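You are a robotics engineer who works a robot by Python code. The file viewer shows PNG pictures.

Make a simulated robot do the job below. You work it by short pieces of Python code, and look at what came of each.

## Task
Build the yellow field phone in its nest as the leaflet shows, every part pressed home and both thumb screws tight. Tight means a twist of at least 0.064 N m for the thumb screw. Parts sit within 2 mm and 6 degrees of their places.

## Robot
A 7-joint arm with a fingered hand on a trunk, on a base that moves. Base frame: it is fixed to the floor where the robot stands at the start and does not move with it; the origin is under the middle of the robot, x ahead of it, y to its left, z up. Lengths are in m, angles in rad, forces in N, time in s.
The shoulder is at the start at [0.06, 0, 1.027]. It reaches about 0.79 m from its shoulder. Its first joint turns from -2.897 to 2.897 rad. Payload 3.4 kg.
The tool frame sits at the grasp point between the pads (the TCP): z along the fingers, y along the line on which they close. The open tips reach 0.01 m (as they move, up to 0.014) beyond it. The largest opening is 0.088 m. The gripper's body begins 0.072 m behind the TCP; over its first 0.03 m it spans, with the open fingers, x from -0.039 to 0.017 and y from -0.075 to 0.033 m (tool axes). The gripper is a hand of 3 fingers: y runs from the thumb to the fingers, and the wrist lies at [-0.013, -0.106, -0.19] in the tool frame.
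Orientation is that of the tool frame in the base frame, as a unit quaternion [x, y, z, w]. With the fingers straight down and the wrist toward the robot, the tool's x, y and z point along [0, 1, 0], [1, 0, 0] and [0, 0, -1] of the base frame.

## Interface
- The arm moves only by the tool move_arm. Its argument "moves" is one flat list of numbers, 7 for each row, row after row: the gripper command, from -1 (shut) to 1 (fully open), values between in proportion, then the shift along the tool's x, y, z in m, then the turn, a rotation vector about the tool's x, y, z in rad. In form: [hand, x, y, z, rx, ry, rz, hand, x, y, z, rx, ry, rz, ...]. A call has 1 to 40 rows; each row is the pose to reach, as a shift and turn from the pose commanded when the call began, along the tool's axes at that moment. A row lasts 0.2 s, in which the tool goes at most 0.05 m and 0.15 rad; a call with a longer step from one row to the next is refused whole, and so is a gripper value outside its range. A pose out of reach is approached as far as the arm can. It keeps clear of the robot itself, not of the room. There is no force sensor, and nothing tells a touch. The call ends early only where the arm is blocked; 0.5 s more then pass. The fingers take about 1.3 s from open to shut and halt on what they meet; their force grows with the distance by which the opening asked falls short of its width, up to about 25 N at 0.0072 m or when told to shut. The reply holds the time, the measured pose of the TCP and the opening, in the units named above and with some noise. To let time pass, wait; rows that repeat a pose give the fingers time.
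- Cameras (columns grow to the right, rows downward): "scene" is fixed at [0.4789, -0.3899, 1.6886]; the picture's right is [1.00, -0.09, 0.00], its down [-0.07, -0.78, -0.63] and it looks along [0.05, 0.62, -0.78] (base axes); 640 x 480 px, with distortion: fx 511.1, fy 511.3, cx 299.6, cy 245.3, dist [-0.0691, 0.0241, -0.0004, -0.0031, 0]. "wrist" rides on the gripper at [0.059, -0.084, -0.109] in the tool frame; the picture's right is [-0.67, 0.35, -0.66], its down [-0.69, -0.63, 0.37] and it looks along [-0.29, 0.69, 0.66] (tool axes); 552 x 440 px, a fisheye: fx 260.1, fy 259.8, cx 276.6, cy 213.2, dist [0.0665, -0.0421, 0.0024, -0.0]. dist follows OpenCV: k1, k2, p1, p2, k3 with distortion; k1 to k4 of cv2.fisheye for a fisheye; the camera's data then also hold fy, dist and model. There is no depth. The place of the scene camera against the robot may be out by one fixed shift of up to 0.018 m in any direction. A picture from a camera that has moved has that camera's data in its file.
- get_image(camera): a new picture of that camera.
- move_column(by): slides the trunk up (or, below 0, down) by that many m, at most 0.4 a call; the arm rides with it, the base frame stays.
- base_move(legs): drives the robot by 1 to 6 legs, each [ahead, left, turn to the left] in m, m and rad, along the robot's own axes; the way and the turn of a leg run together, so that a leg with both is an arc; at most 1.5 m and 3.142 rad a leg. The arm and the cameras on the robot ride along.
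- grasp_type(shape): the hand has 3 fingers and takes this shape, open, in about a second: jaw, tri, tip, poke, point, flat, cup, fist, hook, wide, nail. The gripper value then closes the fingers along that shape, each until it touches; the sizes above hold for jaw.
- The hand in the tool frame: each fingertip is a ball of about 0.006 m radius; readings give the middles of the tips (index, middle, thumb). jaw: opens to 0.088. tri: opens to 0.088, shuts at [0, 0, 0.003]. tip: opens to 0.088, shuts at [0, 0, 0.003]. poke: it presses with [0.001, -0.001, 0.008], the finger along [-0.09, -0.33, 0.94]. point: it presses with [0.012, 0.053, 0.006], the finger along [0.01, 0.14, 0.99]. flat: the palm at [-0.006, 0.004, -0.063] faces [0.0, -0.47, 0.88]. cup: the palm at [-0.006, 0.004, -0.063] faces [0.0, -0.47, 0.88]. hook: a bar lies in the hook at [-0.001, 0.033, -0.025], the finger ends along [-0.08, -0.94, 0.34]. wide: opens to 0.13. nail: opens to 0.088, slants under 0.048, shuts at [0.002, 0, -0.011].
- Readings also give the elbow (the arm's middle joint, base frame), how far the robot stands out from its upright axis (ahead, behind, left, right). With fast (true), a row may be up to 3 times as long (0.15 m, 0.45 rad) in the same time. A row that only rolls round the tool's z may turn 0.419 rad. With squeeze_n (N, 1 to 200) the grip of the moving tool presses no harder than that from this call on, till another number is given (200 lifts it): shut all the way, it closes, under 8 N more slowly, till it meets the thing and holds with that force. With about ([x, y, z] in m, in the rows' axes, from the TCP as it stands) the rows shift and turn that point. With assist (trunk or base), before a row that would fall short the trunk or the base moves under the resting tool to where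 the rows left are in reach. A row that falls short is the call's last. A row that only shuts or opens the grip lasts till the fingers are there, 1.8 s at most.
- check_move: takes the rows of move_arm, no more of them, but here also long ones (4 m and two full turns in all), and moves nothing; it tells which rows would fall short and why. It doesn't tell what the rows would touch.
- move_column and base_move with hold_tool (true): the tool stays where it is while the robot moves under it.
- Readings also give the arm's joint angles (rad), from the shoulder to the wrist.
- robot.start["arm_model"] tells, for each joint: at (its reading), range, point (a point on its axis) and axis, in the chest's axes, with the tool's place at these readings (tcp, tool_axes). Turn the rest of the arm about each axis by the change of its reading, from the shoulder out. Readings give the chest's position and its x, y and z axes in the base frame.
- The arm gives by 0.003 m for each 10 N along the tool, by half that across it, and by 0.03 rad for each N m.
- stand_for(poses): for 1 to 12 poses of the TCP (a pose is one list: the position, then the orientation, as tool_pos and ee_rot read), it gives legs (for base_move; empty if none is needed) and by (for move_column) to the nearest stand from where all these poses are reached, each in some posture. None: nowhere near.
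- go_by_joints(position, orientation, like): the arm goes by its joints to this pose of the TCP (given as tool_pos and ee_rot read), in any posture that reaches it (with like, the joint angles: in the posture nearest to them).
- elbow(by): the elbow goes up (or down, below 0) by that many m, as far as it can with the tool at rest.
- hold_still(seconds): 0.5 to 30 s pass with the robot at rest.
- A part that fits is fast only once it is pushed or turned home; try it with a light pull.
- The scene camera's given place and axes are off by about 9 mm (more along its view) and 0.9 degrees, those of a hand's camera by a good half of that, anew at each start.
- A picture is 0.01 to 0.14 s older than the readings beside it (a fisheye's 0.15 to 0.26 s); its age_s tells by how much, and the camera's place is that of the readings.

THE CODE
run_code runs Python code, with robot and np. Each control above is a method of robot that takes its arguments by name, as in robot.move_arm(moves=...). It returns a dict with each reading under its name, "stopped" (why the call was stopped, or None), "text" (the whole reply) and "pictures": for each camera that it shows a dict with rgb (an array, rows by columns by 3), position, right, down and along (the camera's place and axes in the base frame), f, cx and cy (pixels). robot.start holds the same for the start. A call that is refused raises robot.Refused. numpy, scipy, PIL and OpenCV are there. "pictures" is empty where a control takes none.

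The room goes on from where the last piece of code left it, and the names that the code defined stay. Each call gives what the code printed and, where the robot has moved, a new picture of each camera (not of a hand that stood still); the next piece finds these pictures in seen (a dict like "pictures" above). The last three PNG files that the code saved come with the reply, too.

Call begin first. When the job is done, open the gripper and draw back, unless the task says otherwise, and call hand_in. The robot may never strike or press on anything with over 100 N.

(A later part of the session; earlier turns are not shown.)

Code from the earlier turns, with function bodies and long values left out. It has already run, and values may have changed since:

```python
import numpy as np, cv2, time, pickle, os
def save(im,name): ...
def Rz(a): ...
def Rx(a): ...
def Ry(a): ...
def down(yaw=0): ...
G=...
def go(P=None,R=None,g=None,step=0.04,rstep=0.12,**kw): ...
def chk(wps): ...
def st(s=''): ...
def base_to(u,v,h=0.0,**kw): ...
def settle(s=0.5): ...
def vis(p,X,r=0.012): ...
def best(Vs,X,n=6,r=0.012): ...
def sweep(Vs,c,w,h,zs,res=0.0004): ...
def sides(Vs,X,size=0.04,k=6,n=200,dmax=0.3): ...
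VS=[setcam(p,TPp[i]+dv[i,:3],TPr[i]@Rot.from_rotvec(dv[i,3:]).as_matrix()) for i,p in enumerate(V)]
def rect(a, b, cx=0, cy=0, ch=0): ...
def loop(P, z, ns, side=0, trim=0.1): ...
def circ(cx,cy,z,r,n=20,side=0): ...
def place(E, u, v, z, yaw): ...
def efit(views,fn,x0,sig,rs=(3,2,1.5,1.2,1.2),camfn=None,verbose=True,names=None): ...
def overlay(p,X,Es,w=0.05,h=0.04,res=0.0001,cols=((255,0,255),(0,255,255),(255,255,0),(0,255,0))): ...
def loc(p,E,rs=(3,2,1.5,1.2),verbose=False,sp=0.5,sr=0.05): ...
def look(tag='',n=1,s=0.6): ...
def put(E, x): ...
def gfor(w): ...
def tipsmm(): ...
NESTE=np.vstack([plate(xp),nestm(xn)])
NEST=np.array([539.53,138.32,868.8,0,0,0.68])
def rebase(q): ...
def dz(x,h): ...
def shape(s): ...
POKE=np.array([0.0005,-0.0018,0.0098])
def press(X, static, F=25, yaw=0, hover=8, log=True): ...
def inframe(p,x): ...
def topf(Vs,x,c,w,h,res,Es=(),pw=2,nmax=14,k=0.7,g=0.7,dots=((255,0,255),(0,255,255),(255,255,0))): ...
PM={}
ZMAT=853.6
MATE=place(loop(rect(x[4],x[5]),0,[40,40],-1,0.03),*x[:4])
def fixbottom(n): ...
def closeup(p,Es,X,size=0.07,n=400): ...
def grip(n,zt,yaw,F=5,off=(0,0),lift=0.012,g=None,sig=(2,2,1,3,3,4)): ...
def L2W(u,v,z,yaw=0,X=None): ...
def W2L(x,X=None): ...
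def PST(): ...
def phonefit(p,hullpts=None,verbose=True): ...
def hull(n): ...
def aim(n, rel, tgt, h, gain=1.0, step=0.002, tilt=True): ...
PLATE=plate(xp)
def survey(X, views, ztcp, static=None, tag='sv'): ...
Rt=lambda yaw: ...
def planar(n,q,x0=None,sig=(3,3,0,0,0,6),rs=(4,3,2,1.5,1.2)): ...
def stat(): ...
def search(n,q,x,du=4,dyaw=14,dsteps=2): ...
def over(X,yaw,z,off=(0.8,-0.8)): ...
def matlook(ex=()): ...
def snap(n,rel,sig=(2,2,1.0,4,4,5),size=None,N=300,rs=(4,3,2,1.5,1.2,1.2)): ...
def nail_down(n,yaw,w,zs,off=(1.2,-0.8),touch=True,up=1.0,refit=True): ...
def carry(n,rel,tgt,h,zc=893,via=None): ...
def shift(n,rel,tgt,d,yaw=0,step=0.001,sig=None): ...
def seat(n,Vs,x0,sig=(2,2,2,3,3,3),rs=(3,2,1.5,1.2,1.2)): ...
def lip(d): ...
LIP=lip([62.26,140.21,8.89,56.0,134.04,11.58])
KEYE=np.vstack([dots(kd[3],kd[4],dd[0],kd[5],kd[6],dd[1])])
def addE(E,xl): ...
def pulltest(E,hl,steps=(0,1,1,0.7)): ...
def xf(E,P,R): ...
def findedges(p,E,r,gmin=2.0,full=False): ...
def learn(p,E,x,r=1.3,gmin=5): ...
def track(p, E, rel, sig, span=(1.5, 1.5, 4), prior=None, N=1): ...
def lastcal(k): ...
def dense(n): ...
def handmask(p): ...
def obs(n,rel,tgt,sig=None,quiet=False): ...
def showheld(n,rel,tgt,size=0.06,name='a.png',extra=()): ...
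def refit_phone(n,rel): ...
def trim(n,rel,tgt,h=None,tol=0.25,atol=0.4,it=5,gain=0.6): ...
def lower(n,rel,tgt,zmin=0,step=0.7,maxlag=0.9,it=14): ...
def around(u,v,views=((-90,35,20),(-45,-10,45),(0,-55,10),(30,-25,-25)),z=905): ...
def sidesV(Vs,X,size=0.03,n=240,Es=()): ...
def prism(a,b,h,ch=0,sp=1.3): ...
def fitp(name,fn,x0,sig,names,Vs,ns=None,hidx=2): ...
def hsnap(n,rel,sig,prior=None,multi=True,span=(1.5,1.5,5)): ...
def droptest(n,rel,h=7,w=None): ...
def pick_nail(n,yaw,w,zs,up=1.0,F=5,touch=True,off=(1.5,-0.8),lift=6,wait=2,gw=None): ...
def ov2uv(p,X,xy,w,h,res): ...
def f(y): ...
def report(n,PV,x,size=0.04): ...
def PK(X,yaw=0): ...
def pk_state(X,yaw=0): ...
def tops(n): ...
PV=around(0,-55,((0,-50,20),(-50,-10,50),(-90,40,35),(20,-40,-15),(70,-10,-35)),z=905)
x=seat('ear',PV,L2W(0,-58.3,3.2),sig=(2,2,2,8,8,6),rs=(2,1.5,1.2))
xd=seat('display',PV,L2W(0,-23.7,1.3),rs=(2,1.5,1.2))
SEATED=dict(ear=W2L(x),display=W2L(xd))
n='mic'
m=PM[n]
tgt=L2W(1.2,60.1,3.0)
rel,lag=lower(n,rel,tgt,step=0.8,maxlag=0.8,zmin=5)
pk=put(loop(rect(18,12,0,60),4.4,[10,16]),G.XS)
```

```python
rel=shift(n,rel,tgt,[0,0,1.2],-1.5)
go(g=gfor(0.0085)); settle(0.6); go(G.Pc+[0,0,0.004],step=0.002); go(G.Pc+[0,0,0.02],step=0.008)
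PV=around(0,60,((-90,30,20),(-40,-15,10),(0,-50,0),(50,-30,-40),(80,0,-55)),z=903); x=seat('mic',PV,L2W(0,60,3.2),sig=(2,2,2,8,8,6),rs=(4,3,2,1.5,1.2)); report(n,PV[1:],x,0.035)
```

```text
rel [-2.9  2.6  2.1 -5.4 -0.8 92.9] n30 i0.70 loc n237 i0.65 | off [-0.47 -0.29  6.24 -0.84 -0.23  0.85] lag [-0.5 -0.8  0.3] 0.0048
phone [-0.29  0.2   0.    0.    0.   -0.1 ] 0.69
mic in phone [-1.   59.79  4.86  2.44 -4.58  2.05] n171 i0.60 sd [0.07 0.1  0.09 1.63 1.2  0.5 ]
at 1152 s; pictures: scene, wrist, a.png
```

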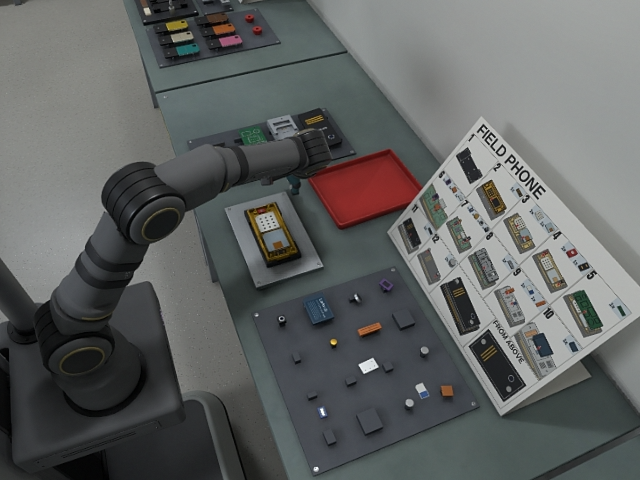

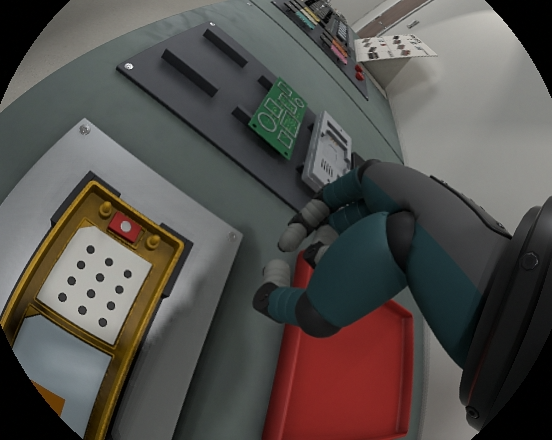

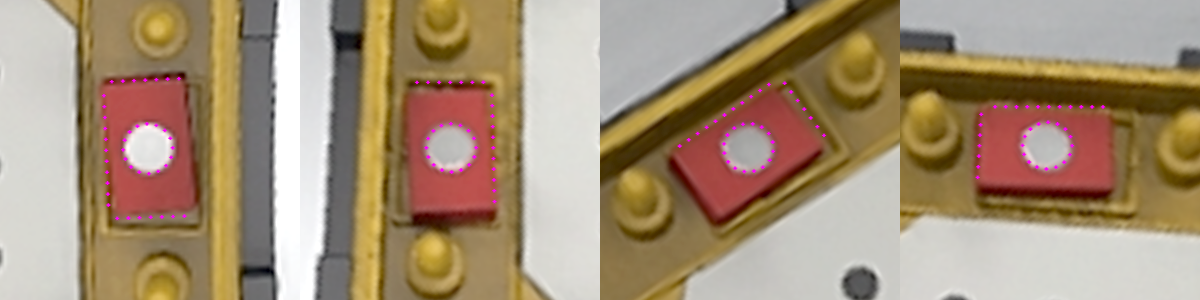

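```python
shape('poke'); go(PK(L2W(-1.3,59.5,36)),down(0)); go(PK(L2W(-1.3,59.5,14)),step=0.008); pk_state(None); rebase(G.q_)
go(PK(L2W(-1.3,59.5,10)),step=0.002); pk_state(None); rebase(G.q_)
T=[]
def pkshow(X): T.append(overlay(G.q_,X[:3]/1000,[pk],0.03,0.03,0.0001))
pk=put(loop(rect(18,12,0,60),4.4,[10,16]),G.XS)
go(PK(L2W(-1.3,59.5,7.6)),step=0.001); pk_state(None); pkshow(L2W(0,60,7))
go(PK(L2W(-0.3,59.7,7.6),-4),down(-4),step=0.0004,rstep=0.02); pk_state(None,-4); pkshow(L2W(0,60,7))
go(PK(L2W(0.7,59.9,7.6),-6),down(-6),step=0.0004,rstep=0.02); pk_state(None,-6); pkshow(L2W(0,60,7))
go(PK(L2W(0.7,59.9,20),-6),step=0.003); pk_state(None,-6); pkshow(L2W(0,60,7))
save(np.hstack(T),'a.png')
```

```text
tip at [-1.76 59.31 14.14] lag [-0.5 -0.2  0.1]
tip at [-0.6  59.77  9.76] lag [ 0.7  0.3 -0.2]
tip at [-1.23 59.04  7.18] lag [ 0.1 -0.5 -0.4]
tip at [ 0.07 59.12  7.97] lag [ 0.4 -0.6  0.4]
tip at [ 0.8  59.59  7.85] lag [ 0.1 -0.3  0.2]
tip at [ 0.9  59.47 20.13] lag [ 0.2 -0.4  0.1]
at 1166 s; pictures: scene, wrist, a.png
```

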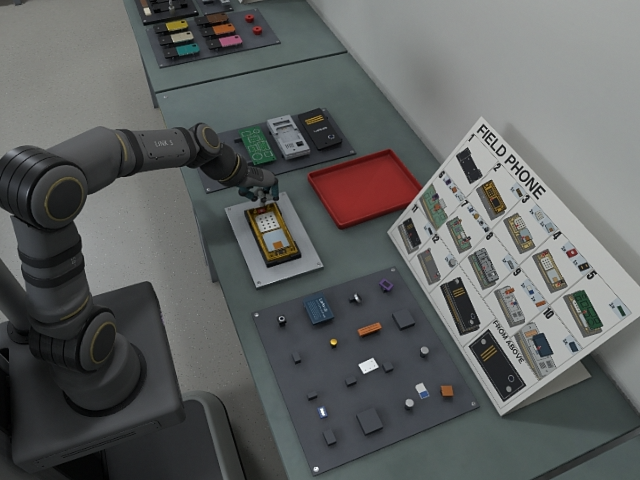

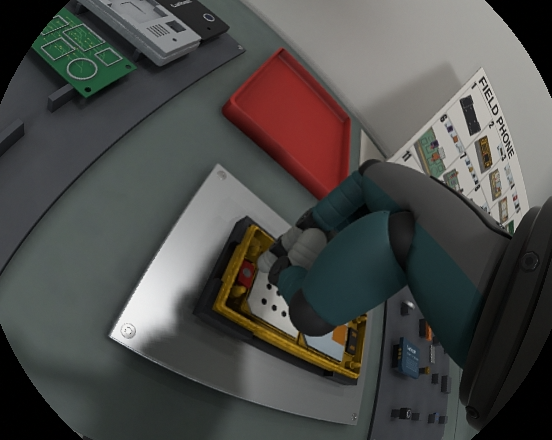

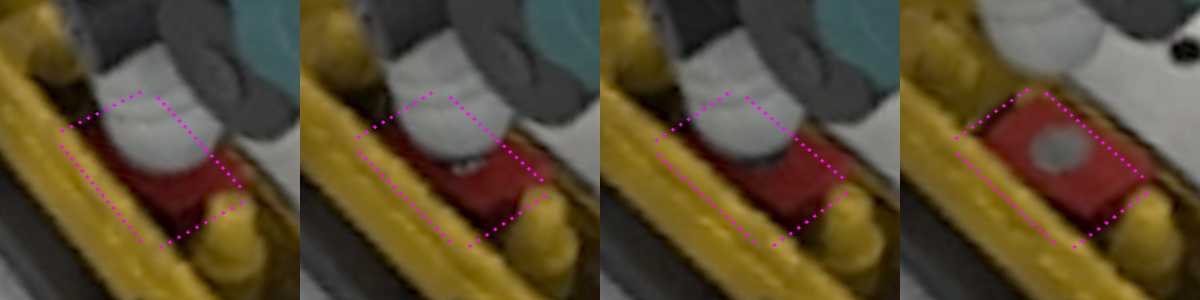

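```python
go(PK(L2W(0,60,36)),step=0.01)
PV=around(0,60,((-40,-15,10),(0,-50,0),(50,-30,-40),(80,0,-55),(20,-10,-10)),z=907); x=seat('mic',PV,L2W(-0.5,60,4),sig=(2,2,2,8,8,6),rs=(3,2,1.5,1.2)); report(n,PV,x,0.03)
```

```text
phone [-0.28  0.22  0.    0.    0.   -0.07] 0.71
mic in phone [ -0.53  60.26   4.79   8.78 -11.92   2.  ] n173 i0.67 sd [0.07 0.12 0.11 2.   1.38 0.47]
at 1180 s; pictures: scene, wrist, a.png
```

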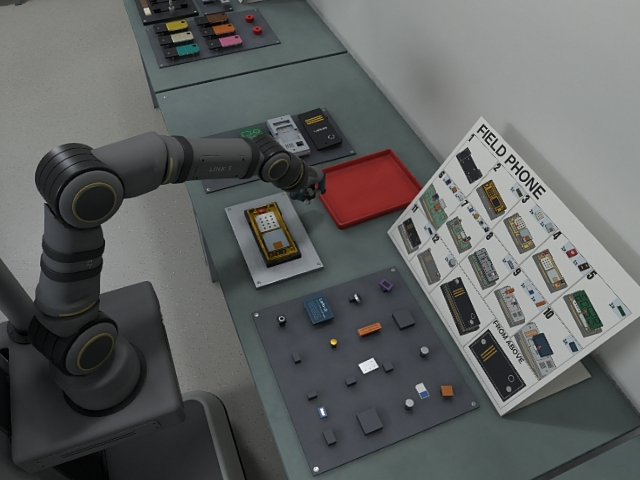

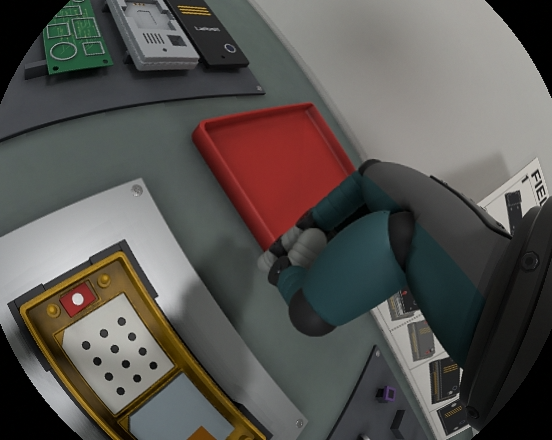

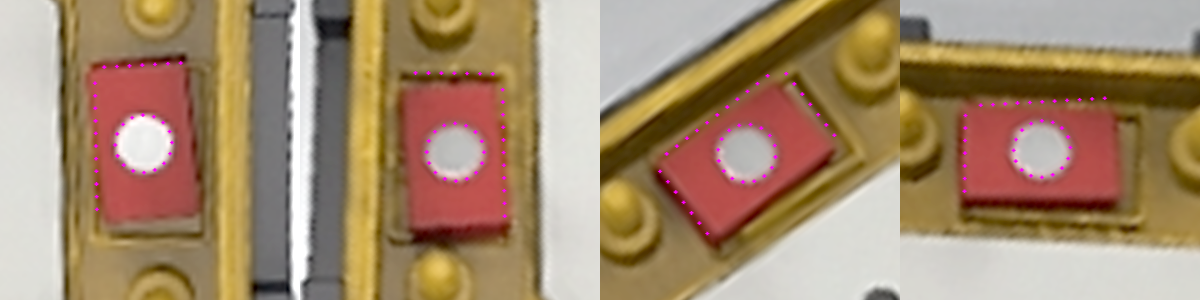

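```python
def colorview(p,fn): 
    q=dict(p); a=p['rgb'].astype(np.float32)+4; v=fn(a[...,0],a[...,1],a[...,2]); q['_b']=cv2.GaussianBlur(np.repeat(v[...,None],3,2).astype(np.float32),(0,0),0.6); return q
redness=lambda r,g,b: 150*np.clip((r-g)/(r+g)-0.2,0,0.25)*2
def silh(n,h=None):
    m=PM[n]; P=rect(m['d'][0],m['d'][1]); return np.vstack([loop(P,m['h'],9,-1),loop(P,0.3,9,1)])
def micfit(PV,x0):
    x=efit([colorview(p,redness) for p in PV],lambda x:put(np.vstack([silh('mic')[:36],circ(0,0,3.72,2.87,16)]),x),x0,(2,2,2,3,3,6),verbose=False); print('mic',W2L(x).round(2),G.fit['n'],round(G.fit['inl'],2)); return x
x=micfit(PV,L2W(-1.5,60,5,3))
TIPB=np.array([0.0018,0.0003,0.0025])
def PAD(X,yaw=0,lean=35):
    R=Rz(yaw)@Ry(-lean)@down(0); return np.array(X[:3])/1000+[0,0,0.0054]-R@TIPB,R
def pad_state():
    p=look('poke',s=0.5); q=loc(p,PST()); G.q_=q; c=W2L(np.r_[(q['TP']+q['TR']@TIPB)*1000-[0,0,5.4],0,0,0])[:3]; lag=(q['TP']-G.Pc)*1000; print('pad at',c.round(2),'lag',lag.round(1)); return c,lag
xl=W2L(x)
print(chk([PAD(L2W(xl[0],xl[1],36)),PAD(L2W(xl[0],xl[1],8))])[:100])
go(*PAD(L2W(xl[0],xl[1],36))); go(*PAD(L2W(xl[0],xl[1],15)),step=0.008); pad_state(); rebase(G.q_); st()
for z in (11,9.5,8.5,7.7,7.0):
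    go(*PAD(L2W(xl[0],xl[1],z)),step=0.002); c,lag=pad_state()
    if lag[2]>1.0 and z<10: break
T=[]; pkshow(L2W(0,60,7)); save(T[0],'a.png')
```

```text
mic [-1.85 59.69  4.06  0.02  7.83  4.21] 178 0.64
every row is in reach
fingertips at the last pose, as now bent (base frame): [[0.462, 0.335, 0.883],
pad at [-1.8  59.06 15.01] lag [ 0.1 -0.6  0. ]
 P [0.5357 0.196  0.8907] err mm [ 0.6  0.3 -0.4] deg [-0.02  0.03  0.02] gap 0.0 q [-1.01  0.17 -0.13  2.39 -1.98  0.92  2.59]
pad at [-0.62 59.63 11.05] lag [ 1.2 -0.1  0. ]
pad at [ 0.21 59.88  9.77] lag [2.  0.2 0.3]
pad at [-2.11 59.73  8.4 ] lag [-0.3  0.  -0.1]
pad at [-1.57 59.92  7.8 ] lag [0.3 0.2 0.1]
pad at [-1.73 60.42  7.7 ] lag [0.1 0.7 0.7]
at 1191 s; pictures: scene, wrist, a.png
```

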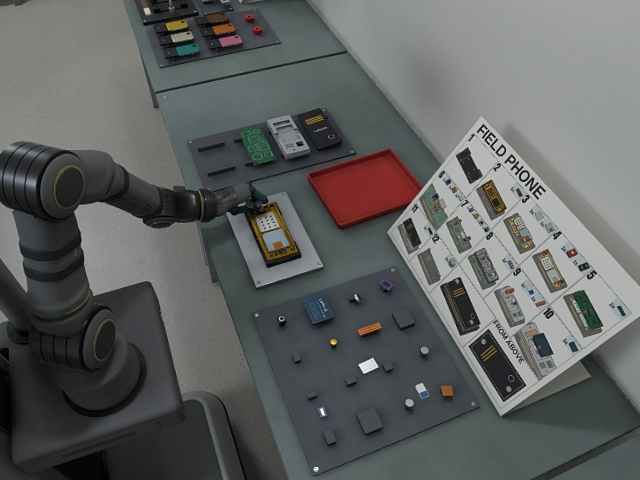

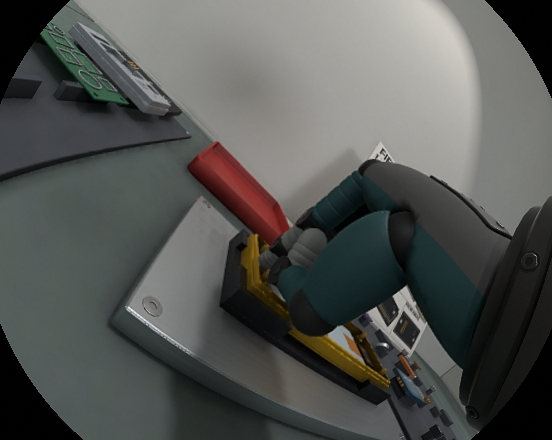

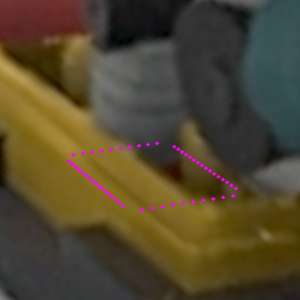

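```python
go(*PAD(L2W(xl[0]+1.5,xl[1]+0.0,6.8),-2),step=0.0004,rstep=0.02); pad_state()
go(*PAD(L2W(xl[0]+3.0,xl[1]+0.0,6.3),-4),step=0.0004,rstep=0.02); pad_state()
go(*PAD(L2W(xl[0]+3.0,xl[1],12),-4),step=0.002); go(*PAD(L2W(0,60,38)),step=0.01); go(PK(L2W(0,60,38)),down(0))
PV=around(0,60,((-40,-15,10),(0,-50,0),(50,-30,-40),(80,0,-55),(20,-10,-10)),z=907); x=micfit(PV,L2W(-0.3,60,3.5,1)); report(n,PV,x,0.03)
```

```text
pad at [-0.38 60.33  6.96] lag [-0.   0.6  0.2]
pad at [ 0.09 60.51  6.78] lag [-1.1  0.8  0.5]
phone [-0.01  0.18  0.    0.    0.   -0.18] 0.68
mic [ 0.32 59.76  3.49  0.65  1.24  0.2 ] 188 0.54
at 1216 s; pictures: scene, wrist, a.png
```

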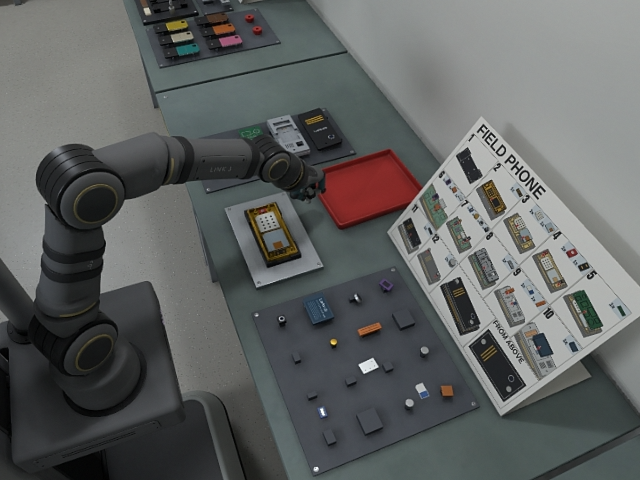

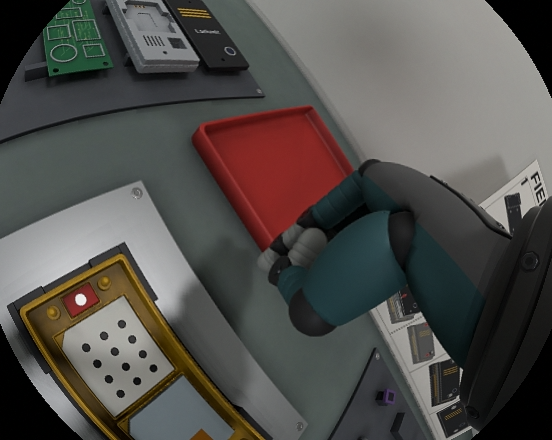

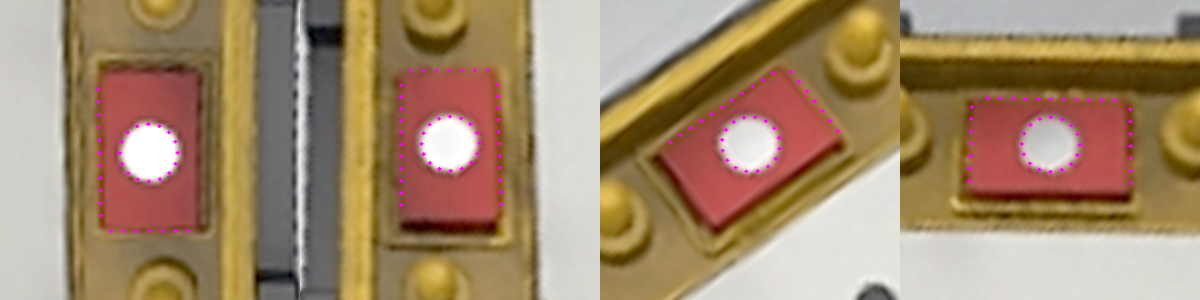

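```python
go(PK(L2W(0,60,36)),down(0)); press(L2W(0,60,6.7)[:3],PST(),F=23,hover=10); go(G.Pc+[0,0,0.025],step=0.012)
X=L2W(0,0,0)
PV=survey(X[:2],[(-90,45,90),(-40,-15,70),(0,-50,60),(50,-30,20),(80,0,5),(70,-10,-60),(20,-40,-50),(-40,-10,-10),(-90,40,0)],907,NESTE,'ph')
G.XS=efit(PV,lambda x:put(LIP,x),G.XS,[1,1,0,0,0,1],verbose=False); print('phone',(G.XS-NEST).round(2),round(G.fit['inl'],2))
PV=[loc(p,np.vstack([PLATE,put(LIP,G.XS)])) for p in PV]
x=micfit(PV,L2W(0,60,3.2)); seat('ear',PV,L2W(0,-58.3,3.1),rs=(2,1.5,1.2)); seat('display',PV,L2W(0,-24,1.2),rs=(2,1.5,1.2))
xk_=efit(PV,lambda x:put(KEYE,x),L2W(0,28.2,1.9),(2,2,2,3,3,3),verbose=False); print('keypad',W2L(xk_).round(2),round(G.fit['inl'],2))
save(topf(PV,G.XS,[0,0,6],150,70,0.14,pw=4),'a.png')
```

```text
press [[-0.1, 0.4, -0.5], [0.1, 0.2, -1.0], [-0.4, -0.1, -5.1]] F~6 N
phone [-0.35  0.25  0.    0.    0.   -0.05] 0.85
mic [ 0.13 60.31  3.87  9.66  0.15  0.92] 235 0.65
ear in phone [ -0.32 -58.2    3.63  -1.99  -0.25  -0.75] n361 i0.61 sd [0.03 0.04 0.06 0.74 0.48 0.24]
display in phone [  0.29 -24.1    1.18  -1.26  -0.2   -0.11] n641 i0.76 sd [0.01 0.02 0.03 0.14 0.16 0.06]
keypad [-0.44 28.22  1.74  0.07  0.08 -0.09] 0.86
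at 1252 s; pictures: scene, wrist, a.png
```

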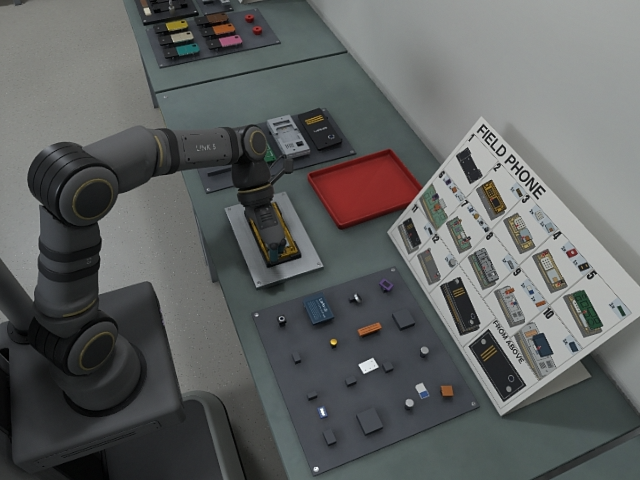

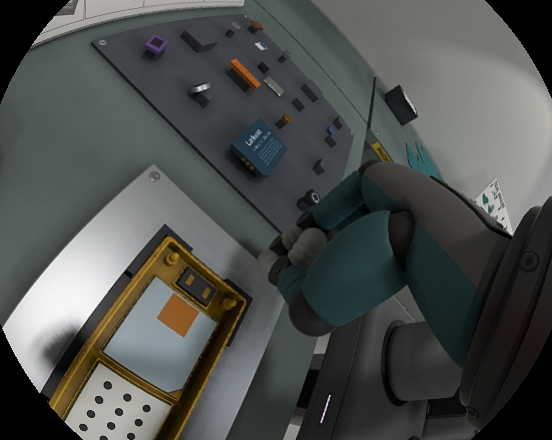

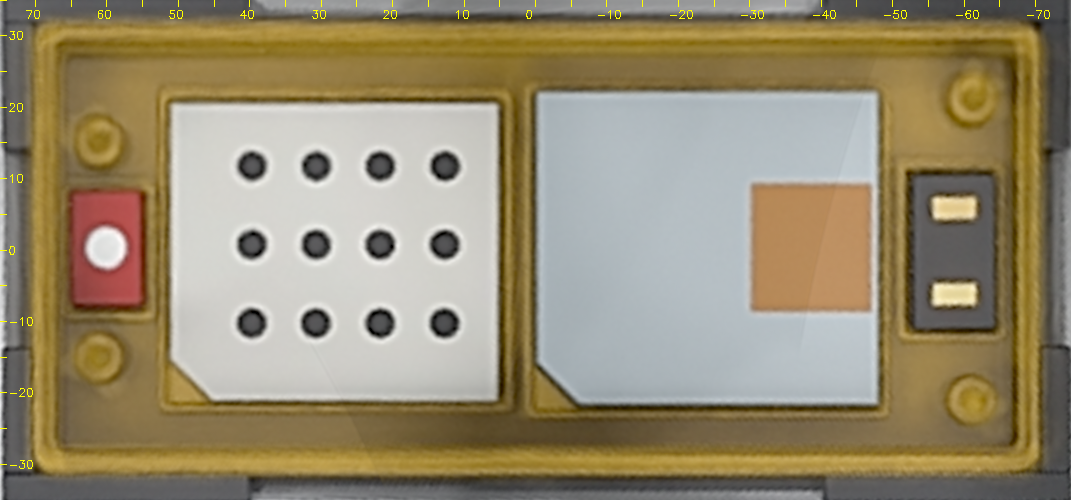

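```python
SEATED.update(keypad=W2L(xk_),mic=W2L(x))
G.PH=np.vstack([LIP,addE(KEYE,W2L(xk_))])
X=np.array([590.,138,861])
go([0.58,0.12,0.92],down(0))
G.errmax=18
for lean,roll in ((0,0),(12,5),(19,5),(28,5)):
    R=Rx(roll)@Ry(-lean)@down(0); Pp=X/1000+[0,0,0.0066]-R@TIPB
    go(Pp+[0,0,0.03],R); go(Pp+[0,0,0.005],step=0.008); settle(); b=G.P-G.Pc; out=[]
    for h in (-1.5,-4.5,-7.5,-10.5):
        go(Pp+[0,0,h/1000],step=0.0015); settle(); out.append((h,round((G.P[2]-b[2]-Pp[2])*1000,1),tipsmm()[0]))
    print(lean,out); go(Pp+[0,0,0.03],step=0.008)
G.errmax=9
```

```text
0 [(-1.5, np.float64(-0.2), [2.0, -1.3, 1.8]), (-4.5, np.float64(0.3), [1.5, 0.6, 3.1]), (-7.5, np.float64(0.0), [1.4, 0.3, 2.0]), (-10.5, np.float64(-0.6), [2.1, -1.9, 1.5])]
12 [(-1.5, np.float64(0.4), [2.5, 0.8, 3.4]), (-4.5, np.float64(0.0), [2.0, 0.0, 3.0]), (-7.5, np.float64(-0.1), [2.0, 0.0, 3.0]), (-10.5, np.float64(-0.2), [2.0, 0.0, 2.9])]
19 [(-1.5, np.float64(1.8), [2.0, 0.0, 2.9]), (-4.5, np.float64(-0.3), [2.0, 0.1, 1.2]), (-7.5, np.float64(0.0), [1.6, 0.9, 3.2]), (-10.5, np.float64(-0.8), [4.6, -1.8, 0.8])]
28 [(-1.5, np.float64(-0.2), [1.9, -0.3, 1.8]), (-4.5, np.float64(-0.4), [1.9, -0.3, 1.8]), (-7.5, np.float64(-0.6), [1.9, -0.3, 1.8]), (-10.5, np.float64(0.4), [1.9, -0.3, 1.8])]
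at 1299 s; pictures: scene, wrist
```

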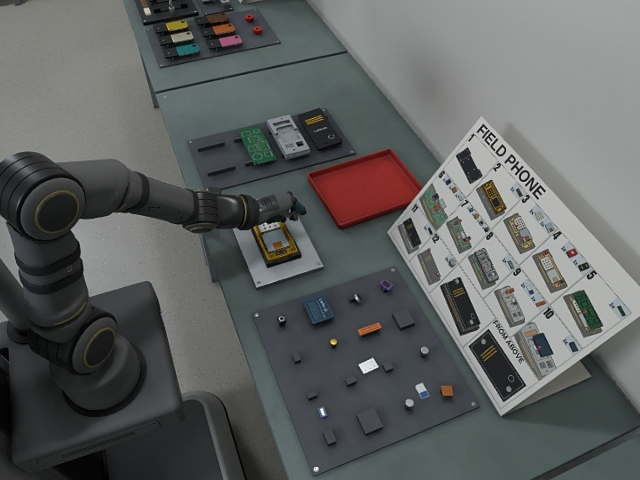

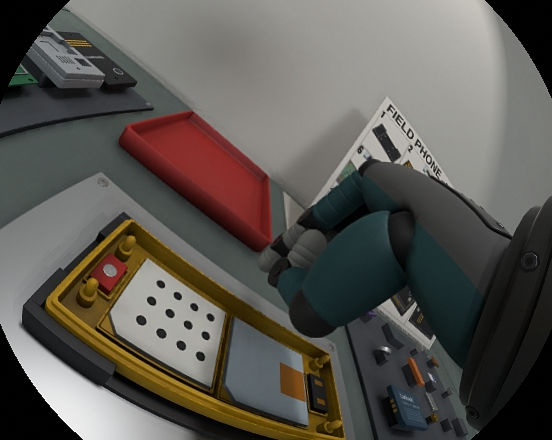

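```python
lib22=r'''
TIPB=np.array([0.0018,0.0003,0.0025])
def PAD(X,yaw=0,lean=28,roll=4):
    R=Rz(yaw)@Rx(roll)@Ry(-lean)@down(0); return np.array(X[:3])/1000+[0,0,0.0060]-R@TIPB,R
def press(X,F=25,yaw=0,hover=10,lean=28,top=32,static=None):
    # find the offset of the command from an upright picture, then press with the leaning pad
    X=np.array(X[:3],float); Pp,R=PAD(X,yaw,lean); G.errmax=20
    try:
        go(Pp+[0,0,hover/1000],R,step=0.012); p=look('poke'); q=loc(p,PST() if static is None else static,sp=0.35); rebase(q); b=G.P-G.Pc
        go(Pp+[0,0,0.002],R,step=0.004); out=[]
        for h in (-2,-F*0.3):
            go(Pp+[0,0,h/1000],R,step=0.0015); settle(0.6); out.append(round(float(G.P[2]-b[2]-Pp[2])*1000,1))
        print('press: stop at',out,'F~%.0f N'%((out[-1]+F*0.3)/0.3),tipsmm()[0])
        go(Pp+[0,0,0.002],R,step=0.004); go(Pp+[0,0,hover/1000],R,step=0.01)
    finally: G.errmax=9
    return out
def padup(X,h=32,yaw=0): go(*PAD(np.array(X[:3])+[0,0,h],yaw),step=0.02)
'''
open('lib22.py','w').write(lib22); exec(lib22)
X=L2W(0,60,6.7); padup(X); press(X,F=25); padup(X,20)
X=L2W(-5,28,5.9); padup(X,20); go(*PAD(dz(X,5)),step=0.008); p=look(); rebase(loc(p,PST(),sp=0.35))
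go(*PAD(dz(X,-1.3)),step=0.0015); settle(); st()
go(*PAD(L2W(-1,26,4.6)),step=0.0005); settle(); st(); go(G.Pc+[0,0,0.004],step=0.002); padup(X,34)
def check_all(views):
    PV=survey(L2W(0,0,0)[:2],views,907,NESTE,'ph')
    G.XS=efit(PV,lambda x:put(LIP,x),G.XS,[1,1,0,0,0,1],verbose=False); print('phone',(G.XS-NEST).round(2),round(G.fit['inl'],2))
    return [loc(p,np.vstack([PLATE,put(LIP,G.XS)])) for p in PV]
VW=[(0,-50,60),(50,-30,20),(80,0,5),(20,-40,-10),(-40,-15,70),(-90,45,90)]
PV=check_all(VW); x=micfit(PV,L2W(0,60,3.2))
xk_=efit(PV,lambda x:put(KEYE,x),L2W(0,28.2,1.9),(2,2,2,3,3,3),verbose=False); print('keypad',W2L(xk_).round(2),round(G.fit['inl'],2))
```

```text
press: stop at [0.6, -0.3] F~24 N [0.4, 3.5, 2.8]
 P [0.5334 0.1638 0.8826] err mm [ 1.  -0.8  1.3] deg [ 0.04  0.03 -0.2 ] gap 0.0 q [-0.84  0.06 -0.08  2.48 -2.05  0.74  2.63]
 P [0.5353 0.162  0.8819] err mm [-1.1 -0.6  0.6] deg [ 0.04  0.03 -0.2 ] gap 0.0 q [-0.83  0.07 -0.09  2.47 -2.07  0.73  2.64]
phone [ 0.44 -0.13  0.    0.    0.   -0.01] 0.86
mic [-0.02 59.89  3.18 -1.72 -3.37 -0.5 ] 215 0.49
keypad [ 0.11 27.66  1.64  0.06  0.06  0.03] 0.91
at 1334 s; pictures: scene, wrist
```

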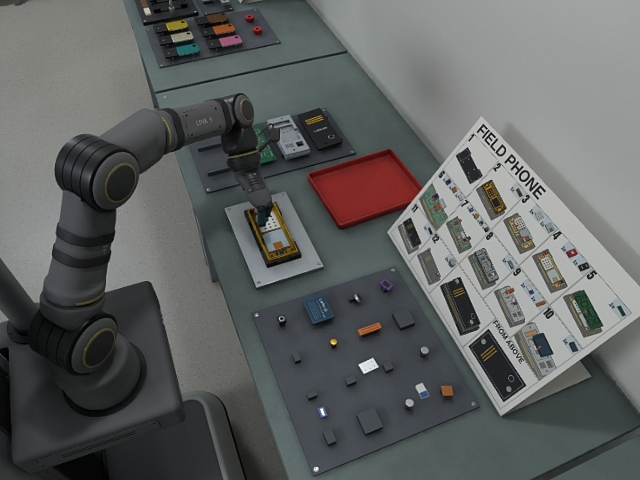

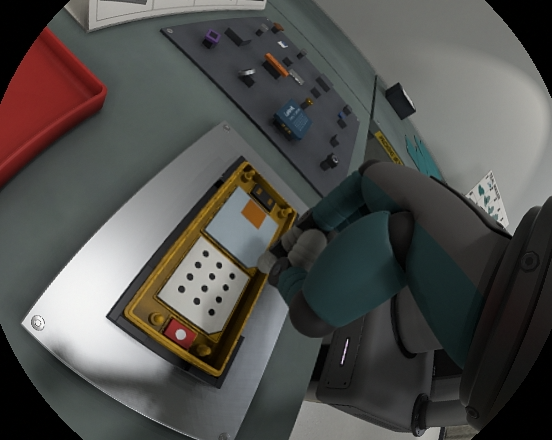

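```python
G.PH=np.vstack([LIP])
xd0=seat('display',PV,L2W(0,-24,1.2),rs=(2,1.5,1.2))
X=L2W(0,28,5.8); padup(X); press(X,F=42); padup(X,20)
def drag(u,v,z,du,dv,pre=1.3):
    X=L2W(u,v,z); padup(X,20); go(*PAD(dz(X,6)),step=0.008); p=look(); rebase(loc(p,PST(),sp=0.35))
    go(*PAD(dz(X,-pre)),step=0.0015); go(*PAD(L2W(u+du,v+dv,z-pre)),step=0.0005); settle(); go(G.Pc+[0,0,0.004],step=0.002); padup(X,25)
drag(2,27,5.8,-4,2.5); drag(2,-25,5.8,-4,2.5); padup(L2W(0,0,6),34)
PV=check_all(VW)
xk_=efit(PV,lambda x:put(KEYE,x),L2W(0,28,1.8),(2,2,2,3,3,3),verbose=False); print('keypad',W2L(xk_).round(2),round(G.fit['inl'],2))
xd=seat('display',PV,L2W(0,-24,1.2),rs=(2,1.5,1.2))
```

```text
display in phone [ -0.24 -24.13   1.27  -0.73   0.05  -0.03] n366 i0.80 sd [0.02 0.03 0.07 0.22 0.21 0.09]
press: stop at [-1.3, -3.5] F~30 N [1.3, 2.3, 3.3]
REPLY: ['out of reach, approached as far as the arm can: row 2 (row 2: joint 4 at its end (1 is at the shoulder); short by 0.008 m and 0.0 rad)']
BAD P [0.5421 0.112  0.8973] err mm [1.3 0.7 8.8] deg [-0.36  0.43 -0.38] gap 0.0 q [-0.7  -0.08 -0.13  2.56 -2.21  0.63  2.63]
Traceback (most recent call last):
  File "code86", line 8, in <module>
    drag(2,27,5.8,-4,2.5); drag(2,-25,5.8,-4,2.5); padup(L2W(0,0,6),34)
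                           ~~~~^^^^^^^^^^^^^^^^^^
  File "code86", line 6, in drag
    X=L2W(u,v,z); padup(X,20); go(*PAD(dz(X,6)),step=0.008); p=look(); rebase(loc(p,PST(),sp=0.35))
                               ~~^^^^^^^^^^^^^^^^^^^^^^^^^^
RuntimeError: stopped or short
at 1359 s; pictures: scene, wrist
```

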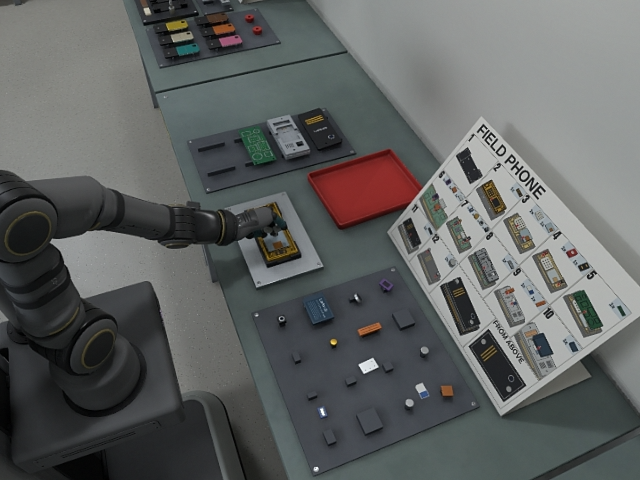

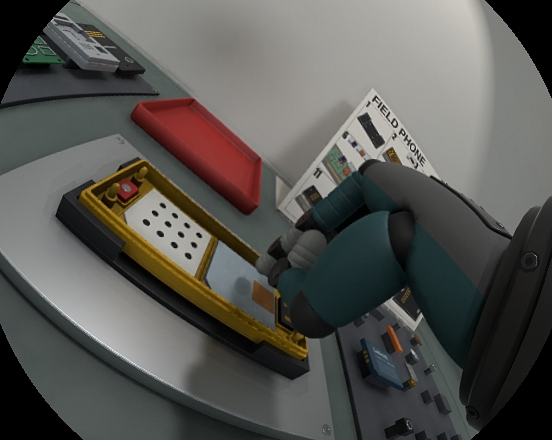

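```python
go(G.Pc+[0.01,0,0.03]); go([0.55,0.13,0.93],down(0))
base_to(0.05,0.28); go([0.56,0.17,0.93],down(0)); st()
PV=check_all(VW)
xk_=efit(PV,lambda x:put(KEYE,x),L2W(0,28,1.8),(2,2,2,3,3,3),verbose=False); print('keypad',W2L(xk_).round(2),round(G.fit['inl'],2))
xd=seat('display',PV,L2W(0,-24,1.2),rs=(2,1.5,1.2)); xe=seat('ear',PV,L2W(0,-58.3,3.1),rs=(1.5,1.2)); x=micfit(PV,L2W(0,60,3.2))
```

```text
base [0.049 0.285 0.001]
 P [0.5599 0.1711 0.9295] err mm [-0.1  1.1 -0.5] deg [-0.18 -0.14 -0.17] gap 0.0 q [-0.24  0.2  -0.65  1.88  0.64  0.57 -0.8 ]
phone [-0.28  0.2   0.    0.    0.    0.09] 0.82
keypad [-0.47 28.23  1.65  0.22 -0.09  0.05] 0.91
display in phone [ -0.22 -24.13   1.35  -0.59   0.     0.09] n347 i0.78 sd [0.02 0.03 0.07 0.23 0.21 0.09]
ear in phone [  0.21 -58.91   3.35  -4.8    0.81  -1.28] n163 i0.75 sd [0.05 0.09 0.1  0.86 0.62 0.54]
mic [-0.04 60.02  3.18  0.06 -3.38 -0.38] 210 0.55
at 1382 s; pictures: scene, wrist
```

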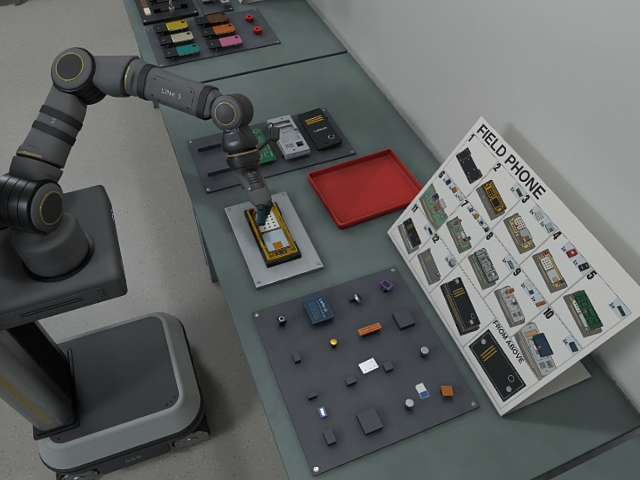

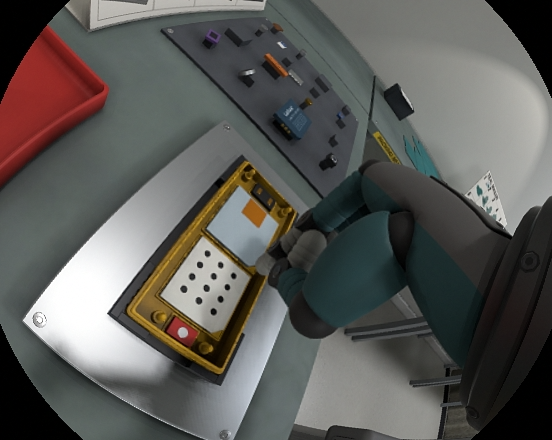

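```python
SEATED.update(keypad=W2L(xk_),display=W2L(xd))
PVl=[inframe(p,G.XS) for p in PV]
PINS=np.array([[15,61],[-15,61],[21,-61],[-21,-61.]])
d=efit(PV,lambda d:put(np.vstack([circ(d[2*i],d[2*i+1],d[8],d[9],14,-1) for i in range(4)]),G.XS),np.r_[PINS.ravel(),7.8,3.2],[1]*10,rs=(2,1.5,1.2),names='u v u v u v u v z r')
for c in PINS: print(sweep([p for p in PVl if vis(p,np.r_[c/1000,0.012],0.004)],c/1000,0.003,0.003,np.arange(0.010,0.017,0.0002),0.0001),end=' ')
print()
BV=best(VS,np.array([0.594,0.413,0.868]),12,0.02)
XP0=np.array([594,413.3,867,0,0,0.7])
FR=dict(blue=(-12.5,45,21,15),purple=(0,20,27,19),silver=(13,-12,22.5,32.5),copper=(-13,-12,21,21),camera=(14,-44,17,17))
xb=efit(BV,lambda x:place(loop(rect(x[4],x[5]),0,[30,14],-1,0.05),*x[:4]),[594,413.3,868,0.7,54,132],[3,3,2,2,2,2],names='u v z yaw a b')
XP=np.array([xb[0],xb[1],xb[2]-1.6,0,0,xb[3]])
BVl=[inframe(p,XP) for p in BV]
print('traces',sweep(BVl,(0.0,0.004),0.008,0.02,np.arange(-0.001,0.006,0.0002),0.0002),'frame',sweep(BVl,(-0.013,-0.043),0.028,0.028,np.arange(-0.001,0.006,0.0002),0.0002))
save(topf(BV,XP,[0,0,3],140,62,0.12,pw=4),'a.png')
```

```text
u=14.64 v=61.07 u=-15.24 v=61.09 u=21.02 v=-61.09 u=-21.08 v=-61.17 z=8.77 r=3.04 | n 108 med 0.22 inl 0.71 maxsd 0.16
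(np.float64(0.014800000000000013), np.float32(0.7708588)) (np.float64(0.015000000000000013), np.float32(0.69454354)) (np.float64(0.01400000000000001), np.float32(0.77098435)) (np.float64(0.014600000000000012), np.float32(0.5352091)) 
u=593.53 v=413.19 z=867.89 yaw=0.70 a=53.62 b=131.50 | n 455 med 0.14 inl 0.90 maxsd 0.10
traces (np.float64(0.0027999999999999995), np.float32(0.7115682)) frame (np.float64(0.003), np.float32(0.59573525))
at 1382 s; pictures: a.png
```

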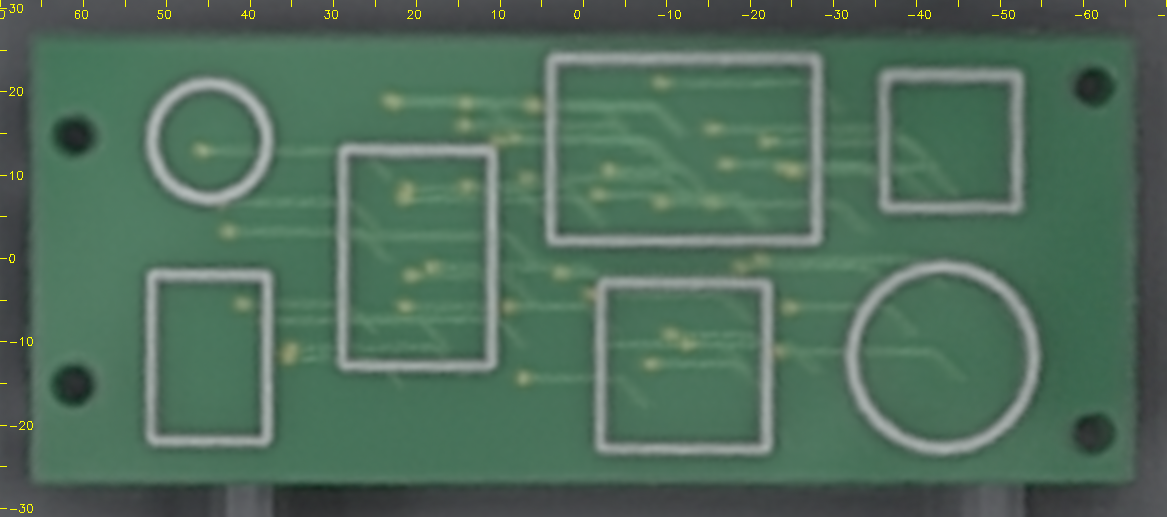

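```python
def frames(d):
    w,z=d[0],d[1]; E=[]
    for i in range(5):
        u,v,a,b=d[2+4*i:6+4*i]
        for s in (1,-1): E.append(loop(rect(a+s*w,b+s*w,u,v),z,6,0,0.2))
    for i in range(2):
        u,v,r=d[22+3*i:25+3*i]
        for s in (1,-1): E.append(circ(u,v,z,r+s*w/2,20))
    return np.vstack(E)
d0=[1.3,3.2, -12,45,20,14, 0,20,26,18, 13,-12,22,32, -13,-12,20,20, 14,-44,16,16, 14,45,7, -12,-43,11]
BV=[loc(p,put(frames(np.array(d0)),XP)) for p in BV]
df=efit(BV,lambda d:put(frames(d),XP),d0,[1]*28,rs=(1.5,1.2,1.0),verbose=False); print(df[:2].round(2),'\n',df[2:22].reshape(5,4).round(2),'\n',df[22:].reshape(2,3).round(2),G.fit['inl'])
dh=efit(BV,lambda d:put(np.vstack([circ(d[2*i],d[2*i+1],d[8],d[9],14) for i in range(4)]),XP),np.r_[PINS.ravel(),2.4,2.3],[1]*10,rs=(2,1.5,1.2),names='u v u v u v u v z r')
BVl=[inframe(p,XP) for p in best(VS,np.array([0.594,0.413,0.868]),22,0.02)]
for nm,c,w,h in (('trace',(-0.006,0.021),0.006,0.006),('trace',(0.0115,-0.02),0.016,0.012),('rim',(-0.023,-0.043),0.008,0.004),('rim',(0.014,-0.052),0.004,0.008),('rim',(-0.012,0.052),0.004,0.008)):
    print(nm,sweep(BVl,c,w,h,np.arange(0.001,0.006,0.0001),0.0001))
save(np.vstack([sides(VS,np.array([0.582,0.370,0.869]),0.035,k=4,n=300)]),'a.png')
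```

```text
[1.52 3.18] 
 [[-12.05  45.01  19.93  13.93]
 [ -0.02  20.01  25.93  17.89]
 [ 13.02 -11.99  21.97  31.92]
 [-12.98 -11.98  19.97  19.96]
 [ 13.99 -44.    15.91  15.96]] 
 [[ 14.05  44.98   6.85]
 [-12.02 -43.06  10.87]] 0.9243744728703964
u=14.99 v=61.06 u=-15.04 v=61.04 u=20.94 v=-61.14 u=-21.09 v=-61.12 z=1.64 r=2.34 | n 531 med 0.17 inl 0.88 maxsd 0.05
trace (np.float64(0.0018000000000000004), np.float32(0.44380185))
trace (np.float64(0.0019000000000000004), np.float32(0.4512603))
rim (np.float64(0.003200000000000001), np.float32(0.5128748))
rim (np.float64(0.003000000000000001), np.float32(0.3502724))
rim (np.float64(0.0029000000000000007), np.float32(0.5498167))
at 1382 s; pictures: a.png
```

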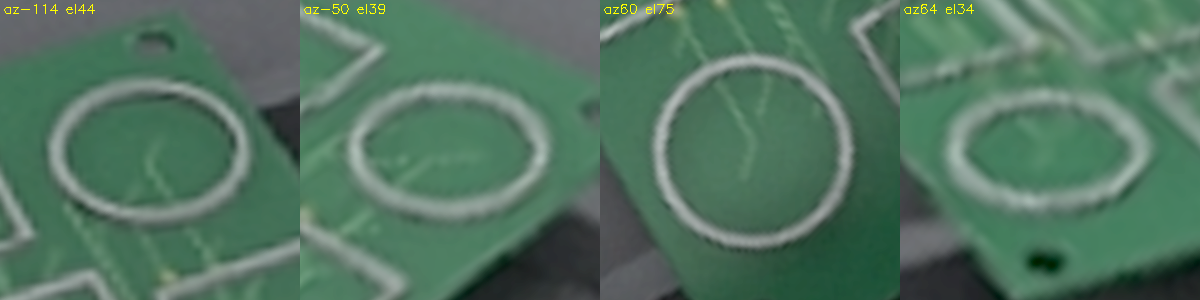

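```python
PCBE=np.vstack([frames(df),np.vstack([circ(u,v,1.7,2.33,10) for u,v in PINS]),loop(rect(53.62,131.5),1.6,[24,10],-1,0.05)])
PM['pcb']=dict(E=PCBE,x=XP.copy(),d=[54,132],h=3.3,sz=0.15,gone=True)
TRAYE=place(loop(rect(354.47,179.79),0,[30,30],-1,0.03),626.5,414.55,853.07,0.71)
FV=best(VS,np.array([0.672,0.41,0.88]),12,0.02)
xf_=efit(FV,lambda x:place(loop(rect(x[4],x[5]),0,[30,14],-1,0.06),*x[:4]),[672.5,410,880,0.7,59,137],[3,3,2,2,3,3],rs=(4,3,2,1.5,1.2),names='u v z yaw a b')
CV=best(VS,np.array([0.755,0.416,0.87]),12,0.02)
xc_=efit(CV,lambda x:place(loop(rect(x[4],x[5]),0,[30,14],-1,0.06),*x[:4]),[756,416.5,870.5,0.7,63,140],[3,3,2,2,3,3],rs=(4,3,2,1.5,1.2),names='u v z yaw a b')
TST=np.vstack([TRAYE,place(loop(rect(xf_[4],xf_[5]),0,[30,14],-1,0.06),*xf_[:4]),place(loop(rect(xc_[4],xc_[5]),0,[30,14],-1,0.06),*xc_[:4])])
go([0.58,0.35,0.93],down(0))
X=L2W(-8,3.5,1.8,X=XP); padup(X,30); go(*PAD(dz(X,8)),step=0.008); p=look(); q=loc(p,np.vstack([TST,put(PCBE,XP)]),sp=0.35,verbose=True); rebase(q)
go(*PAD(dz(X,-1.0)),step=0.0015); settle(); st()
go(G.Pc+[-0.013,0,0],step=0.001); go(G.Pc+[0,0,0.005],step=0.002); padup(X,30); go([0.58,0.413,0.915],down(0)); shape('nail'); go(g=gfor(0.053))
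p=look(); q=loc(p,TST); rebase(q); x=search('pcb',q,XP+[-9,0,0,0,0,0],4,3)
```

```text
u=671.56 v=409.71 z=880.42 yaw=0.71 a=58.71 b=136.41 | n 588 med 0.13 inl 0.96 maxsd 0.08
u=755.03 v=417.57 z=873.25 yaw=0.70 a=62.51 b=137.36 | n 458 med 0.11 inl 0.81 maxsd 2.68
du=-1.35 dv=0.51 dz=-0.01 ru=0.06 rv=0.08 rz=-0.07 | n 412 med 0.24 inl 0.71 maxsd 0.09
 P [0.5848 0.4148 0.8757] err mm [0.7 0.2 0.7] deg [-0.1  -0.16  0.27] gap 0.0 q [-1.15  0.38 -0.84  2.24  0.35 -0.44  0.14]
pcb=587.56 v=412.82 z=866.29 rx=0.00 ry=0.00 yaw=0.17 | n 204 med 0.21 inl 0.71 maxsd 0.07
at 1402 s; pictures: scene, wrist
```

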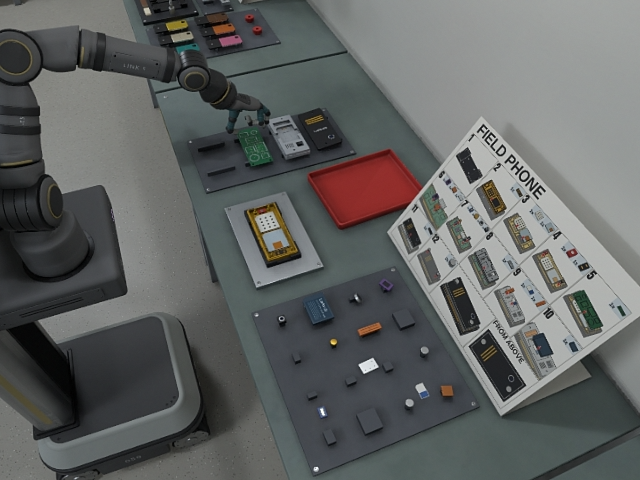

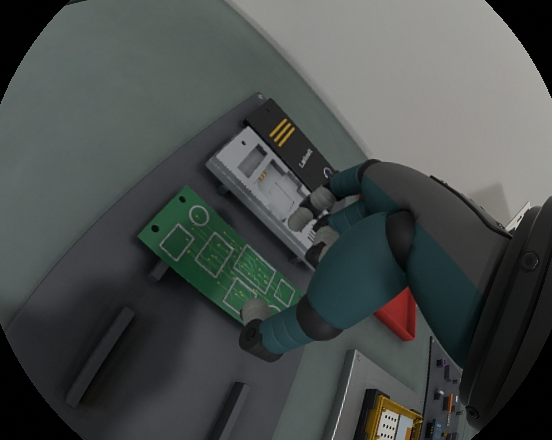

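```python
PM['pcb']['x']=x; G.area='tray'
MSTAT=lambda ex=(): TST if G.area=='tray' else np.vstack([MATE]+[put(m['E'],m['x']) for n,m in PM.items() if n not in ex and not m.get('gone')])
n='pcb'; m=PM[n]
rel=pick_nail(n,m['x'][5],54,865.5,up=-1.0,F=4,touch=False,off=(0.5,-0.6),lift=5,wait=3)
```

```text
pcb=587.07 v=412.96 z=866.29 rx=0.00 ry=0.00 yaw=0.01 | n 188 med 0.31 inl 0.61 maxsd 0.07
TCP [588.1 412.6 863. ] rel0 [-1.1  0.4  3.3  0.   0.2 -0. ] [[-0.7, 32.7, -7.0], [0.5, -33.8, -7.4]]
1410.9 0.046 rel [ 0.1  0.4  3.   0.1  0.4 -0.9] n189 i0.90
[[0.3, 29.9, -9.9], [-0.4, -30.7, -11.7]]
1412.2 0.0459 rel [ 0.2  0.3  2.6 -3.7  0.7 -1. ] n186 i0.90
1415.7 0.0459 rel [ 0.2  0.3  2.6 -3.8  0.6 -1.1] n188 i0.88
at 1416 s; pictures: scene, wrist, a.png
```

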